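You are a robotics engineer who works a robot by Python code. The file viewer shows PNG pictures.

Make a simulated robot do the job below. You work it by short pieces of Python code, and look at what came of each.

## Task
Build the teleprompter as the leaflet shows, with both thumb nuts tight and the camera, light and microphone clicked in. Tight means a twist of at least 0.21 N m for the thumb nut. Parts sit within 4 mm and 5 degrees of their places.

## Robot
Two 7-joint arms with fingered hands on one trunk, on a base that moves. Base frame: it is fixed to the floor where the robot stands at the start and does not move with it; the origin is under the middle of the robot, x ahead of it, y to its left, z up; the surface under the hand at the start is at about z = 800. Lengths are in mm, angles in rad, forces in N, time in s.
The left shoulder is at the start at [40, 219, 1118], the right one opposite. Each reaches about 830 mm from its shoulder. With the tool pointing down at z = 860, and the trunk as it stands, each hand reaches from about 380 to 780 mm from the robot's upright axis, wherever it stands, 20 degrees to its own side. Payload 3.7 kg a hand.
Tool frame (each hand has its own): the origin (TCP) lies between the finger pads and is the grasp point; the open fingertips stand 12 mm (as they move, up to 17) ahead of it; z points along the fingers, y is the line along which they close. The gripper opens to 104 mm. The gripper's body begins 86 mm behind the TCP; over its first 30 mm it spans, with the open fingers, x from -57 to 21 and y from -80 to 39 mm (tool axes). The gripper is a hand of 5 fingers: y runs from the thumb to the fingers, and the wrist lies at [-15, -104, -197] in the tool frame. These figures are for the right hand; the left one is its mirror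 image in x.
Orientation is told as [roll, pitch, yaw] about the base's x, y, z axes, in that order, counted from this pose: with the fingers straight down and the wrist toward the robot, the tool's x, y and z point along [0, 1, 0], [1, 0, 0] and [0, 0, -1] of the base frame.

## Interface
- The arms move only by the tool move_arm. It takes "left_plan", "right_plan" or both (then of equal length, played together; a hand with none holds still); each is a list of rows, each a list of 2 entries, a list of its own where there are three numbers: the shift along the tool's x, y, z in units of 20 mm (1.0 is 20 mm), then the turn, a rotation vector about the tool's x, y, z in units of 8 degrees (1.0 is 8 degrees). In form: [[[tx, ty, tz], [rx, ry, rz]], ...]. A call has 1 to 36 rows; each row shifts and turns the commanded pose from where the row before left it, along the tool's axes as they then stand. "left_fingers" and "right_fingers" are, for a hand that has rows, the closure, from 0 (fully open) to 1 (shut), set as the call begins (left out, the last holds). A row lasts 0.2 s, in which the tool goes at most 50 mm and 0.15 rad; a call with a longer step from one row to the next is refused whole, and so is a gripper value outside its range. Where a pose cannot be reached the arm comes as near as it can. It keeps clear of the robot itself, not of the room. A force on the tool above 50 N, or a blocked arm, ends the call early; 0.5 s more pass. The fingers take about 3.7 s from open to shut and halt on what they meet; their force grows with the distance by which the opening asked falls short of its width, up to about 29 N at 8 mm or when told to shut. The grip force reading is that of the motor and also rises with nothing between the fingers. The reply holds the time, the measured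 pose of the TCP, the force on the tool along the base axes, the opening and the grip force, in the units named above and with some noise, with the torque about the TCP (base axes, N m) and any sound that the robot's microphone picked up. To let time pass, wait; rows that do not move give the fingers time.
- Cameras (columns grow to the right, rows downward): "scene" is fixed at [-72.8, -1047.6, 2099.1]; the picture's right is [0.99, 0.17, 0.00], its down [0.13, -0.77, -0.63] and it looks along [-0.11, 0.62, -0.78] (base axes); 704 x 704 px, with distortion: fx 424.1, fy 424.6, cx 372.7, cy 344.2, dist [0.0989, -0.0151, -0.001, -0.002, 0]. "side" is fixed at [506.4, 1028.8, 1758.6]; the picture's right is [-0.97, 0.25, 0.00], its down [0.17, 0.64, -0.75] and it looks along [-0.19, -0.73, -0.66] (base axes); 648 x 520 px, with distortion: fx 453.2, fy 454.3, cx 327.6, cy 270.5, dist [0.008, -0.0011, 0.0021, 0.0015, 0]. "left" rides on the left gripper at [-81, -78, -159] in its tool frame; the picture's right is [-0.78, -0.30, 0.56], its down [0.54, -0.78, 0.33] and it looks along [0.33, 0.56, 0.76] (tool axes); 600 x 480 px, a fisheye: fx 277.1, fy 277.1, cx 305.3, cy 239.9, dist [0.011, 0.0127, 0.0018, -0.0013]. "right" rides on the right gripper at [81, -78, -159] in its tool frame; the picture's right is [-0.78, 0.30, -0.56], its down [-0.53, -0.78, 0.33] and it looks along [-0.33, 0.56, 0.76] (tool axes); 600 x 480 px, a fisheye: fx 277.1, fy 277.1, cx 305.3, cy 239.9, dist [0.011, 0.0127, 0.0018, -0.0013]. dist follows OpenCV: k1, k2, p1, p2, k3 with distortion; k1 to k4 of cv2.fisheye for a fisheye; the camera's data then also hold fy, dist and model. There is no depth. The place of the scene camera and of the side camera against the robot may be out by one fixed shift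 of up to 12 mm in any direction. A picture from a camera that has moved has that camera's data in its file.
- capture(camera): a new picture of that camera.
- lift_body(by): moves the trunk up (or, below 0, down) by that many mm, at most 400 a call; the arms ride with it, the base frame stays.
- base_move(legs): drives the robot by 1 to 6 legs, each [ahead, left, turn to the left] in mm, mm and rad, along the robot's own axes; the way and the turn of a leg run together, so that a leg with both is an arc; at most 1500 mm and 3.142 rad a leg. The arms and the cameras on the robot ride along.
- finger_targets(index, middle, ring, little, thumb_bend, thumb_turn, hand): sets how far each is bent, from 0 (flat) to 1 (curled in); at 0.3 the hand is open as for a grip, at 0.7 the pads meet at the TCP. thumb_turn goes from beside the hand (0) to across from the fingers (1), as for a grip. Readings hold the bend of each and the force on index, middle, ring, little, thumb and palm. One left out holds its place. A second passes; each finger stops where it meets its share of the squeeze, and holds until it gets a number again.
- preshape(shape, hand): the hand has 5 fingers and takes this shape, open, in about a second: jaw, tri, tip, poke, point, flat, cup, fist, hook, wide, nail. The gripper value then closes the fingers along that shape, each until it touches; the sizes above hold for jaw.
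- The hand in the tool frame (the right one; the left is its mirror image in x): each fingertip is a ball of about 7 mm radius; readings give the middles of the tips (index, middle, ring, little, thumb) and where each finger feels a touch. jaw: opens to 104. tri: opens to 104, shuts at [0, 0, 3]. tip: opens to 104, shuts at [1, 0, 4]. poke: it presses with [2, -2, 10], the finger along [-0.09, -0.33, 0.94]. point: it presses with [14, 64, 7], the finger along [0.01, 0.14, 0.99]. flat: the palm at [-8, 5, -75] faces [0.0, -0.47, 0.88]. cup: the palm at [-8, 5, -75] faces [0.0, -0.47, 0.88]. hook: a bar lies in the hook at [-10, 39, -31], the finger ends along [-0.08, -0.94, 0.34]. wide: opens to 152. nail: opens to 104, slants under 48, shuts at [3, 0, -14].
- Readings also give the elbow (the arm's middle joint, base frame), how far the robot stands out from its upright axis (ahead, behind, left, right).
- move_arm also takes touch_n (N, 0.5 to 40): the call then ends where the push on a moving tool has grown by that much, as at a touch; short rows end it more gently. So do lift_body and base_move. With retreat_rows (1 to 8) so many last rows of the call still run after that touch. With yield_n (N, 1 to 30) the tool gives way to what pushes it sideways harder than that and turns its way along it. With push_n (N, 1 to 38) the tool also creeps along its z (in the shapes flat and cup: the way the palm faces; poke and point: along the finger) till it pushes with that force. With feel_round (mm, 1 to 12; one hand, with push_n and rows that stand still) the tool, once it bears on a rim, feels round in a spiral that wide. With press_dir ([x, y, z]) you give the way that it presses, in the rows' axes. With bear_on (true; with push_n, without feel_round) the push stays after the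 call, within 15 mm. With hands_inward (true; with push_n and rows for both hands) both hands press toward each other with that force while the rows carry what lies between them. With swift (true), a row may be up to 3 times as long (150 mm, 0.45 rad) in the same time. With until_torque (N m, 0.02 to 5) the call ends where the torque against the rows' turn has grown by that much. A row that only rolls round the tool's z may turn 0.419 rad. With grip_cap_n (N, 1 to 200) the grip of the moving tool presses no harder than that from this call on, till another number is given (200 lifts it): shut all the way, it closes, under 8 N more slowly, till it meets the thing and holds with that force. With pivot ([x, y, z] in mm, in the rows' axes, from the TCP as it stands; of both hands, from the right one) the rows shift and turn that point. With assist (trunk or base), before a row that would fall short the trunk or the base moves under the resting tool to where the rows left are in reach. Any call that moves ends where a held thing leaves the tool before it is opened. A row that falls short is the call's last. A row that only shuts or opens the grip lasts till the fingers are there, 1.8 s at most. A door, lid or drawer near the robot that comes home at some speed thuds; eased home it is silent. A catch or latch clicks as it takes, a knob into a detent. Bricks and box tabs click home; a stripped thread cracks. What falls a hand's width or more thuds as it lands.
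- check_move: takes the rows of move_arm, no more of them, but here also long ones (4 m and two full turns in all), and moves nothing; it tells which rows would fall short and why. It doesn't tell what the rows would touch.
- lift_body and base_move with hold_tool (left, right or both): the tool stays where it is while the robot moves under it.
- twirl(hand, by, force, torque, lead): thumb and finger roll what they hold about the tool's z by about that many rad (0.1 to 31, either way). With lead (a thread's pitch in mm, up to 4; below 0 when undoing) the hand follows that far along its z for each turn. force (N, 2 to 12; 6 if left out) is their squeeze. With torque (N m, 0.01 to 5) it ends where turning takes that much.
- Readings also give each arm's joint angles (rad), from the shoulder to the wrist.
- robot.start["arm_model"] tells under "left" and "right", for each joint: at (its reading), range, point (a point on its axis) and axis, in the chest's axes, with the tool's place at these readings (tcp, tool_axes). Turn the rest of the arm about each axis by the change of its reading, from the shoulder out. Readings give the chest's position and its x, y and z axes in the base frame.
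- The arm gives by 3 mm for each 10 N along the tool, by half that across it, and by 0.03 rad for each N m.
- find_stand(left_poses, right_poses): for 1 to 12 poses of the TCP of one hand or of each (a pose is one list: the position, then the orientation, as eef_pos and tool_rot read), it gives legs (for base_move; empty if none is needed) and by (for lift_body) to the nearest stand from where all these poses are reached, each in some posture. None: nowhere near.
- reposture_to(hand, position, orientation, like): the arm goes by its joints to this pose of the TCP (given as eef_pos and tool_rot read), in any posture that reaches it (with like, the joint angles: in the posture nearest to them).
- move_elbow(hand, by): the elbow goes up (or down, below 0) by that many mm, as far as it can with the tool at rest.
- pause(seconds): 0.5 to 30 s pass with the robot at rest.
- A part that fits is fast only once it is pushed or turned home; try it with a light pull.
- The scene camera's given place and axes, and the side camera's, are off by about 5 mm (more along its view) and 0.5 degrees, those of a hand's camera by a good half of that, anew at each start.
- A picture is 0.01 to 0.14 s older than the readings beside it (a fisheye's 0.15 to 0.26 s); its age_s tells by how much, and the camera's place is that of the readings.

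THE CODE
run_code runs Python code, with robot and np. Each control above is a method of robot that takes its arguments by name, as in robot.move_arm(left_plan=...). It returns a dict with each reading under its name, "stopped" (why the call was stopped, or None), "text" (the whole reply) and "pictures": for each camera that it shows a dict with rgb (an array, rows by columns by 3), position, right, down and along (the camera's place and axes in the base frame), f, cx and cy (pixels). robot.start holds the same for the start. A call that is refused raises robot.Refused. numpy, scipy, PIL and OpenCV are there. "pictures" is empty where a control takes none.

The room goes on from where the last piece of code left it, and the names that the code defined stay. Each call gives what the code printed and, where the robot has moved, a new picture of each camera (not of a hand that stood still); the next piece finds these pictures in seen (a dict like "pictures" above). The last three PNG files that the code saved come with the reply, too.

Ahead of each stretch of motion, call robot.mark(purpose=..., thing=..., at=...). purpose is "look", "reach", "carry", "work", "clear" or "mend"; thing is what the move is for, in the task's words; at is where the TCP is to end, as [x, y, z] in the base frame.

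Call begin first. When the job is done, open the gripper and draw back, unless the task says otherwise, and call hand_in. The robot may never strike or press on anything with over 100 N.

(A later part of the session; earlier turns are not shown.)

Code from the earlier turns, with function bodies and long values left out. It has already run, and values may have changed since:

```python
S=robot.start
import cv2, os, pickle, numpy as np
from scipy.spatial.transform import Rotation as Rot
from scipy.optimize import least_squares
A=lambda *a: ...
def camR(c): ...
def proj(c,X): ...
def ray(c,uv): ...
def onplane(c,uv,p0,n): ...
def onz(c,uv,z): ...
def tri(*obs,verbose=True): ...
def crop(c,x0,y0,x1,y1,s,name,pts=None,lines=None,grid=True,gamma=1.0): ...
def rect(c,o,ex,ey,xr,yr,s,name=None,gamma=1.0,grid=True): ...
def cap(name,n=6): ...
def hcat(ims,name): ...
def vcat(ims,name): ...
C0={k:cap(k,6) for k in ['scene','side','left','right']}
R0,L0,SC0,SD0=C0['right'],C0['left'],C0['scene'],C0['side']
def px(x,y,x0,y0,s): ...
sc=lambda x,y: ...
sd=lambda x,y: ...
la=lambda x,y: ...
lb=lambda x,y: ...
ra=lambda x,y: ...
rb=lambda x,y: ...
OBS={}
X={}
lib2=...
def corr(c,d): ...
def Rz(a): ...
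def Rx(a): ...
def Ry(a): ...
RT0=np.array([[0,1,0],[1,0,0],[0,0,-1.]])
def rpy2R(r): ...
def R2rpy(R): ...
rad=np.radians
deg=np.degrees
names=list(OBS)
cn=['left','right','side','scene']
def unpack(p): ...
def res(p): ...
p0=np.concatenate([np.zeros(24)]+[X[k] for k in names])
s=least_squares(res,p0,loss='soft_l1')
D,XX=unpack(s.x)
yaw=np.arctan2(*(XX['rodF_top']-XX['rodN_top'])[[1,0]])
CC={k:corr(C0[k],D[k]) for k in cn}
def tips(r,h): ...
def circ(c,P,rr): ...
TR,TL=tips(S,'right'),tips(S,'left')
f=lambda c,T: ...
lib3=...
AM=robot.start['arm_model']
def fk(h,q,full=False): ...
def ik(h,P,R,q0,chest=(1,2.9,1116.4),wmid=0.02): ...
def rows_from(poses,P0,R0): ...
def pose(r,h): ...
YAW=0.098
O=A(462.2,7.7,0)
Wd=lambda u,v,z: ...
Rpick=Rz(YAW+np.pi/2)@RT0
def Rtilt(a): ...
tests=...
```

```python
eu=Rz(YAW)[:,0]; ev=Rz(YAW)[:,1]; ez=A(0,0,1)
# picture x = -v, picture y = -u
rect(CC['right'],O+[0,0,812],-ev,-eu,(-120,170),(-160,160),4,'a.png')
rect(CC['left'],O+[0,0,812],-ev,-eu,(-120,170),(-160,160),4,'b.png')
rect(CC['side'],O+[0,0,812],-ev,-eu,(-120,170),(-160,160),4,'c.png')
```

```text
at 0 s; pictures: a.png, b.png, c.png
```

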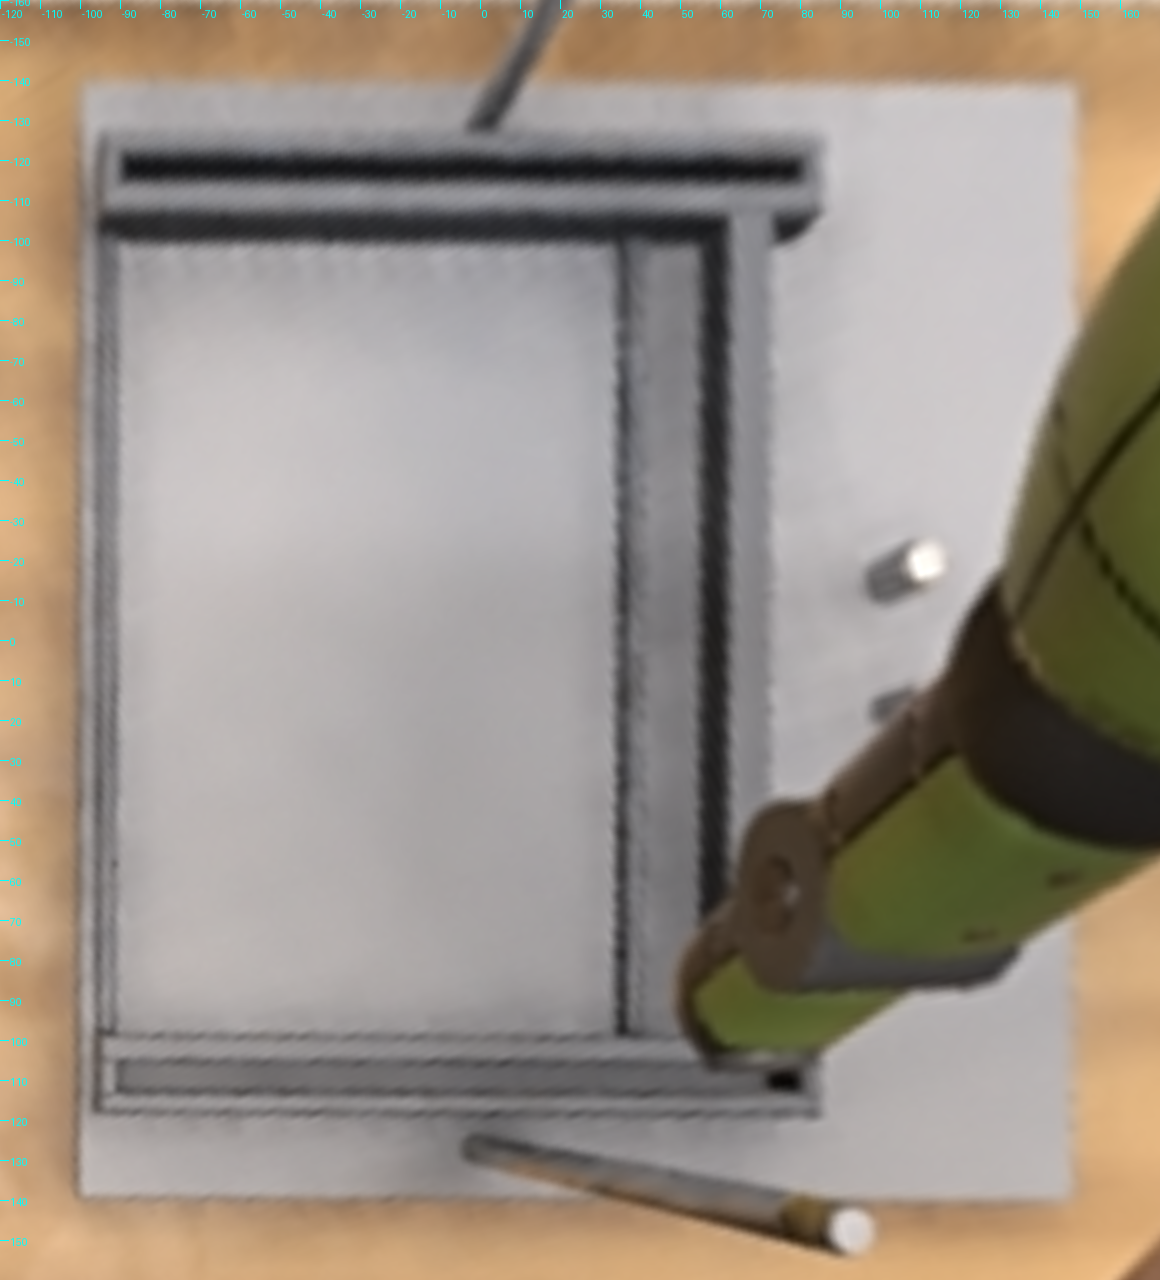

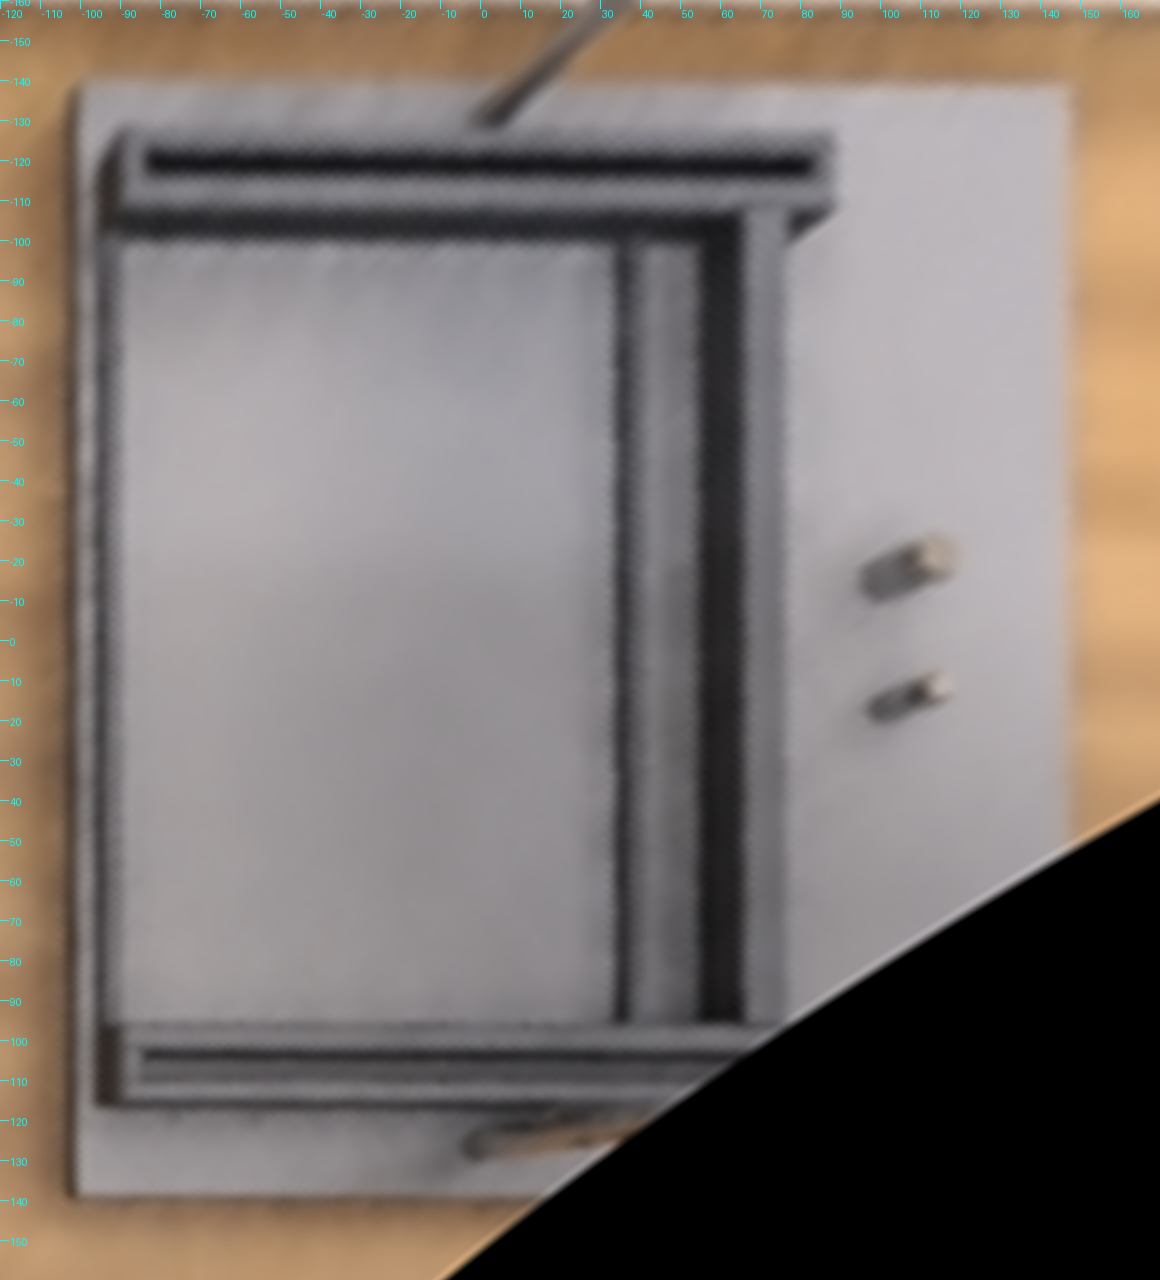

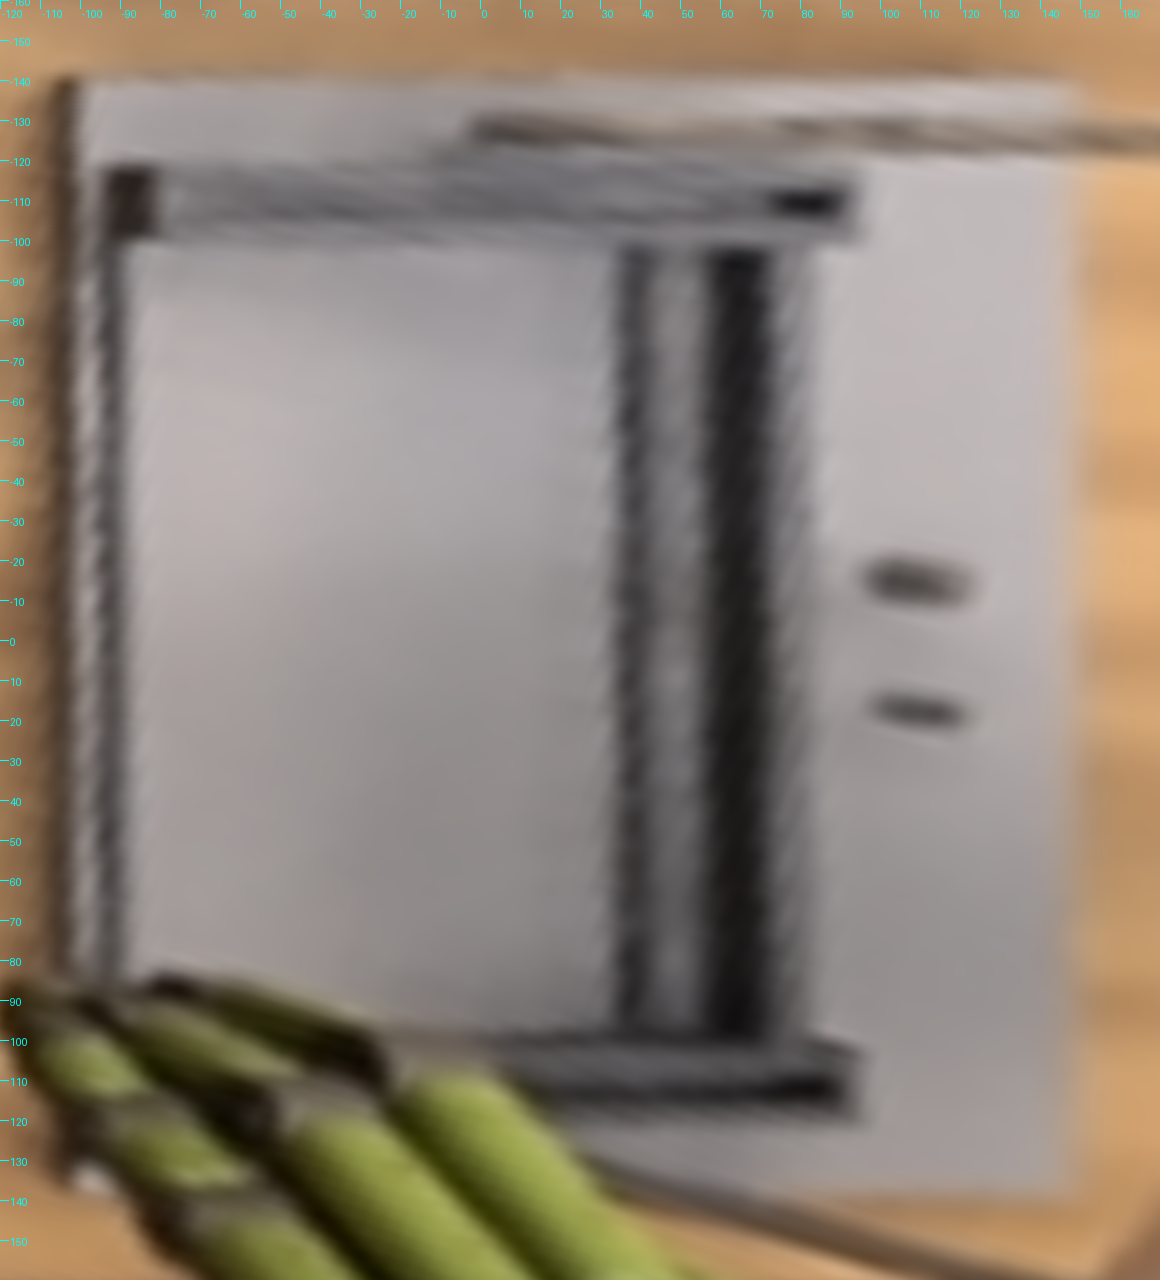

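```python
hcat([crop(CC['right'],0,155,95,310,7,None,gamma=.7),crop(CC['left'],360,230,490,335,7,None,gamma=.7)],'a.png')
hcat([crop(CC['side'],275,320,345,400,10,None,gamma=.7),crop(CC['side'],310,400,380,470,10,None,gamma=.7)],'b.png')
hcat([crop(CC['scene'],500,240,560,325,12,None,gamma=.6),crop(CC['left'],275,320,360,410,8,None,gamma=.6)],'c.png')
```

```text
at 0 s; pictures: a.png, b.png, c.png
```

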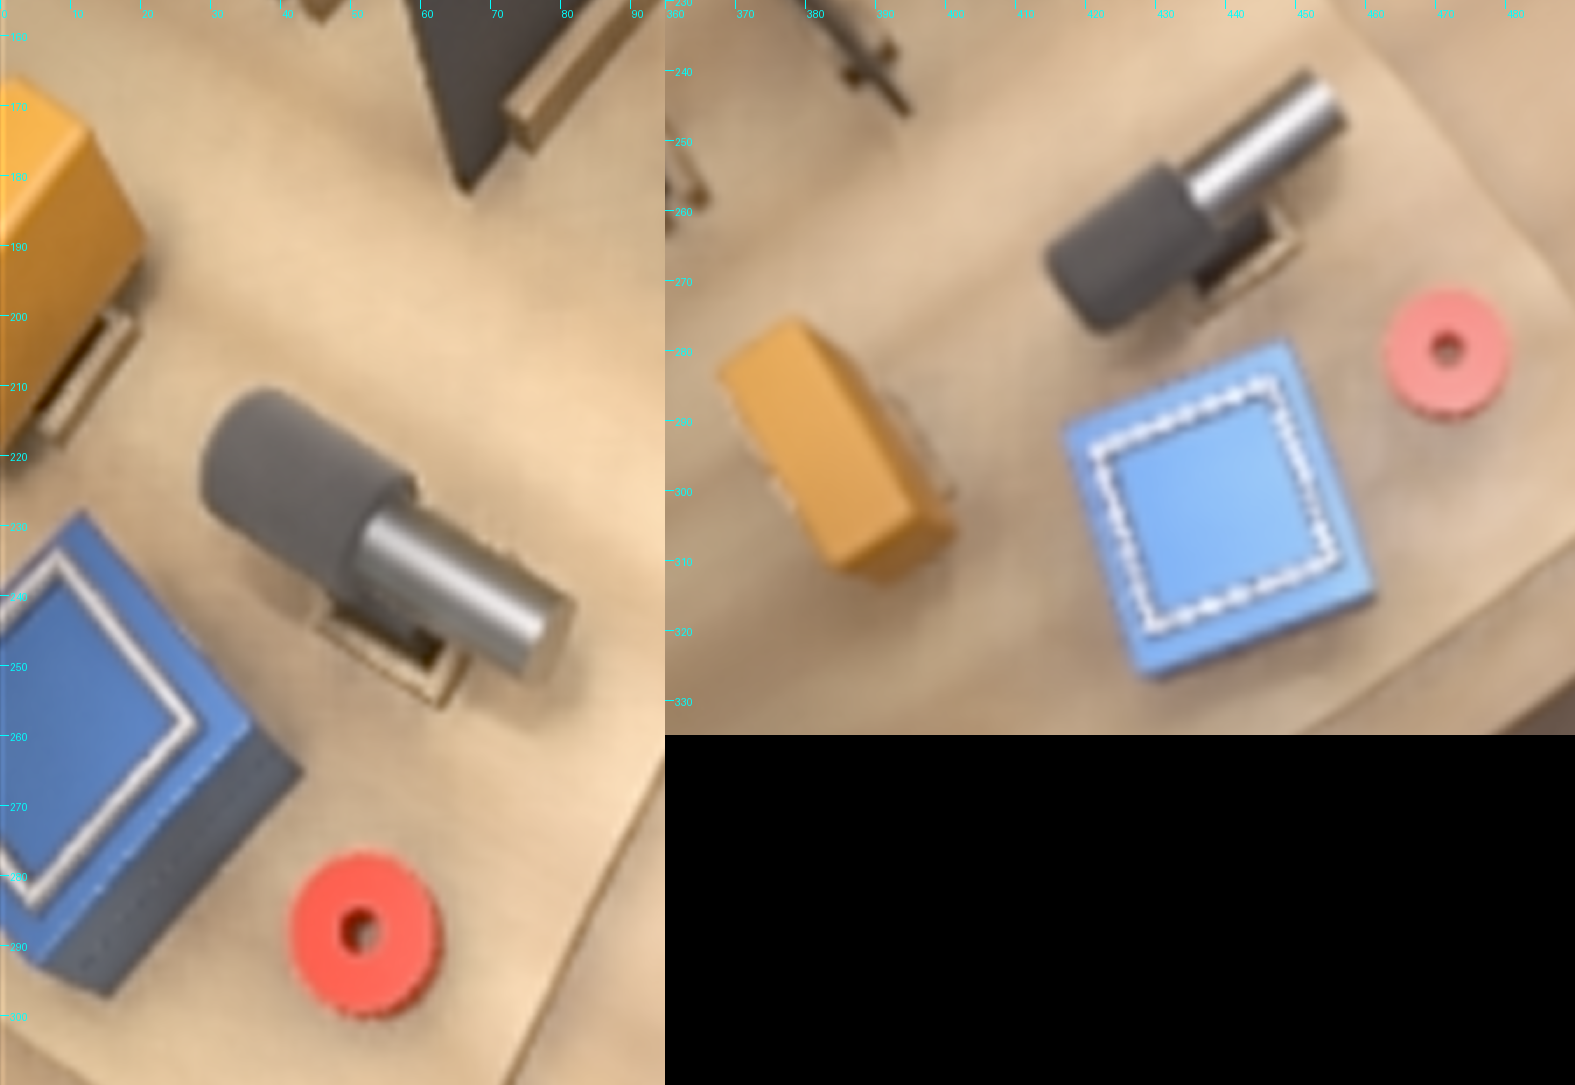

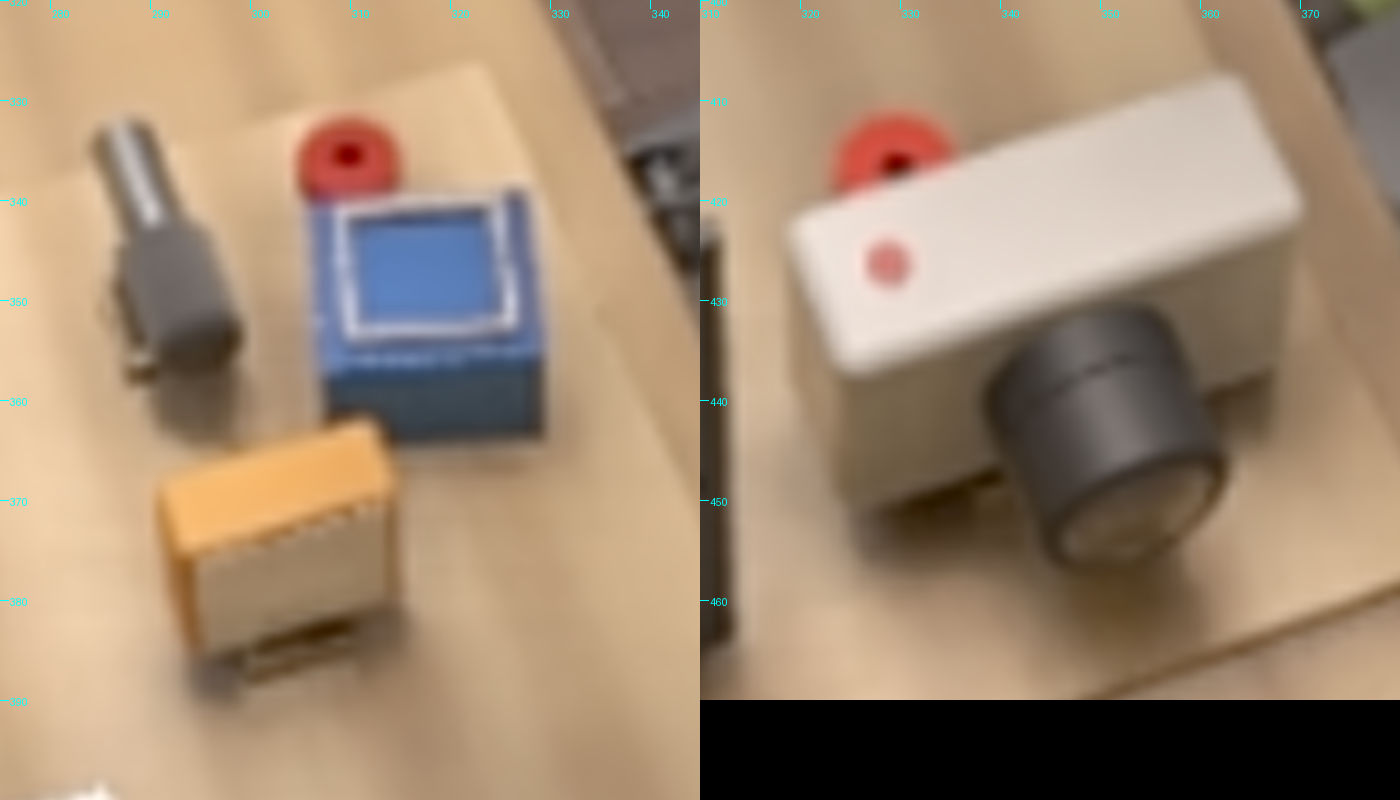

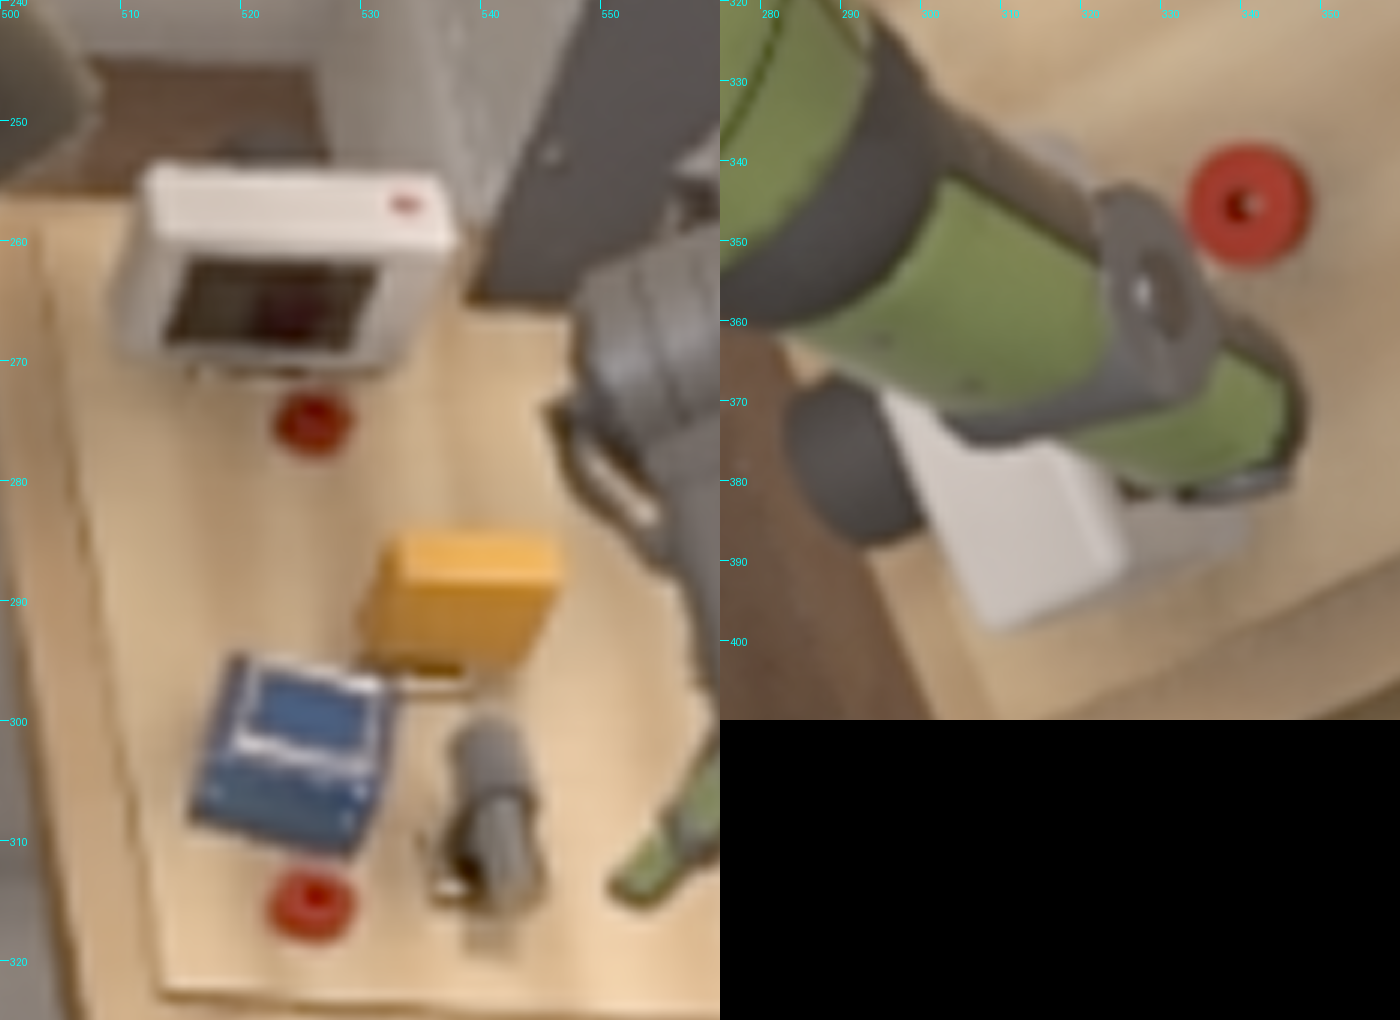

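```python
toW=lambda P: Rz(-YAW)@(A(P)-O)
r_=lambda x,y:(CC['right'],px(x,y,0,155,7)); l_=lambda x,y:(CC['left'],px(x-665,y,360,230,7))
s1=lambda x,y:(CC['side'],px(x,y,275,320,10)); s2=lambda x,y:(CC['side'],px(x-700,y,310,400,10))
c1=lambda x,y:(CC['scene'],px(x,y,500,240,12)); l2=lambda x,y:(CC['left'],px(x-720,y,275,320,8))
for k,o in dict(ris_fr=[r_(82,510),l_(1283,338),s1(306,195)],ris_nr=[r_(35,968),l_(1377,592),s1(528,189)],ris_fl=[l_(1060,426),s1(322,370)],ris_nl=[l_(1143,674),s1(546,356)],
  ris_fr2=[r_(255,722),l_(1283,338),s1(306,195)],ris_fl2=[r_(82,510),l_(1060,426),s1(322,370)],
  rim_fr=[r_(190,720),l_(1270,383),s1(343,203)],rim_fl=[r_(57,560),l_(1098,452),s1(353,333)],rim_nr=[r_(32,900),l_(1335,560),s1(498,197)],
  li_fr=[r_(90,126),l_(793,315),s1(158,482),c1(563,582)],li_fl=[r_(15,70),l_(716,372),s1(176,556),c1(553,536)],li_nr=[l_(916,503),s1(373,420),c1(400,577)],li_nl=[l_(836,565),s1(398,490),c1(394,533)],
  mic_b=[r_(550,641),l_(1330,96),s1(121,135)],mic_m=[r_(380,540),l_(1190,195)],mic_f=[r_(225,440),l_(1068,297),s1(200,345)],
  cam_nl=[l2(990,632),s2(1308,210),c1(142,163)],cam_nr=[l2(1130,558),s2(1235,68),c1(153,240)],cam_fl=[s2(842,376),c1(440,174)],cam_fr=[s2(785,218),c1(458,252)],cam_nrb=[l2(1250,548),c1(112,358)],
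  plug1=[(CC['right'],px(735,880,0,0,4)),(CC['left'],px(912,238,230,110,4))],plug2=[(CC['right'],px(573,943,0,0,4)),(CC['left'],px(926,369,230,110,4))]).items():
    print(k,end=' '); print('     ',toW(tri(*o)).round(1))
n=ev
print(toW(onplane(*s2(1135,515),Wd(0,612,0),n)), toW(onplane(*s2(850,505),Wd(0,578,0),n)), toW(onplane(*r_(146,240),Wd(0,382,0),n)))
```

```text
ris_fr tri [365.5 292.9 892.9] res [  2.3   7.6 -12.7  -1.5   0.8  -6.8]
      [-68.3 293.2 892.9]
ris_nr tri [307.6 286.4 844.4] res [-0.   0.1 -0.1 -0.2  0.2  0. ]
      [-126.6  292.5  844.4]
ris_fl tri [374.4 330.2 845.3] res [ 0.   0.2 -0.4 -0.1]
      [-55.8 329.5 845.3]
ris_nl tri [317.2 338.8 842.7] res [-0. -0.  0.  0.]
      [-111.9  343.7  842.7]
ris_fr2 tri [364.7 276.4 845.8] res [-0.1 -0.6  0.9 -0.   0.3  0.5]
      [-70.8 276.9 845.8]
ris_fl2 tri [373.8 329.8 844.5] res [ 0.1 -0.5  0.5  0.5 -0.1 -0. ]
      [-56.5 329.2 844.5]
rim_fr tri [357.3 284.4 850.4] res [-0.2 -0.1  0.3 -0.2  0.   0.3]
      [-77.3 285.7 850.4]
rim_fl tri [363.8 324.7 849.4] res [ 0.1 -0.3  0.3  0.2  0.1  0. ]
      [-67.  325.1 849.4]
rim_nr tri [317.  291.  849.7] res [ 0.1 -0.2  0.1  0.1  0.2 -0.1]
      [-116.8  296.2  849.7]
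li_fr tri [422.7 369.2 866. ] res [-0.1 -0.2  0.3  0.1 -0.2  0.   0.   0.1]
      [ -3.9 363.6 866. ]
li_fl tri [421.2 391.4 865.8] res [ 0.  -0.  -0.1 -0.2  0.4  0.   0.1  0.3]
      [ -3.2 385.9 865.8]
li_nr tri [369.7 363.5 866. ] res [ 0.1  0.6 -0.8 -0.2  0.3 -0. ]
      [-57.2 363.2 866. ]
li_nl tri [367.3 385.4 865.5] res [-0.   0.1 -0.2 -0.1 -0.2  0.1]
      [-57.5 385.1 865.5]
mic_b tri [407.3 239.8 842.8] res [ 0.1 -0.1  0.   0.   0.2  0. ]
      [-32.  236.3 842.8]
mic_m tri [404.1 278.4 842.7] res [ 0.2 -0.8  0.8  0.7]
      [-31.4 275.1 842.7]
mic_f tri [399.9 314.7 844.3] res [ 0.3 -0.3  0.   0.1  0.7 -0. ]
      [-32.  311.6 844.3]
cam_nl tri [284.7 556.  877.5] res [-0.1  0.5 -0.4 -0.   0.2  0.5]
      [-123.   563.   877.5]
cam_nr tri [289.3 519.1 876.4] res [ 0.2  0.5 -0.5  0.1  0.5 -0.2]
      [-122.1  525.9  876.4]
cam_fl tri [390.1 568.3 878.7] res [0.1 0.  0.2 0.1]
      [-16.9 564.9 878.7]
cam_fr tri [393.1 528.8 876.1] res [-0.1 -0.  -0.2 -0.1]
      [-17.8 525.4 876.1]
cam_nrb tri [286.8 524.9 815.3] res [-0.  -0.2 -0.4 -0.2]
      [-123.9  531.9  815.3]
plug1 tri [533.6 147.2 810.4] res [ 0.1 -0.3  0.3  0.2]
      [ 84.7 131.8 810.4]
plug2 tri [477.1 183.2 809.2] res [-0.2  0.6 -0.6 -0.5]
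      [ 32.  173.2 809.2]
[-63.064 612.    875.176] [-13.516 578.    850.564] [  2.307 382.    797.279]
at 0 s; pictures: none, as the robot has not moved
```

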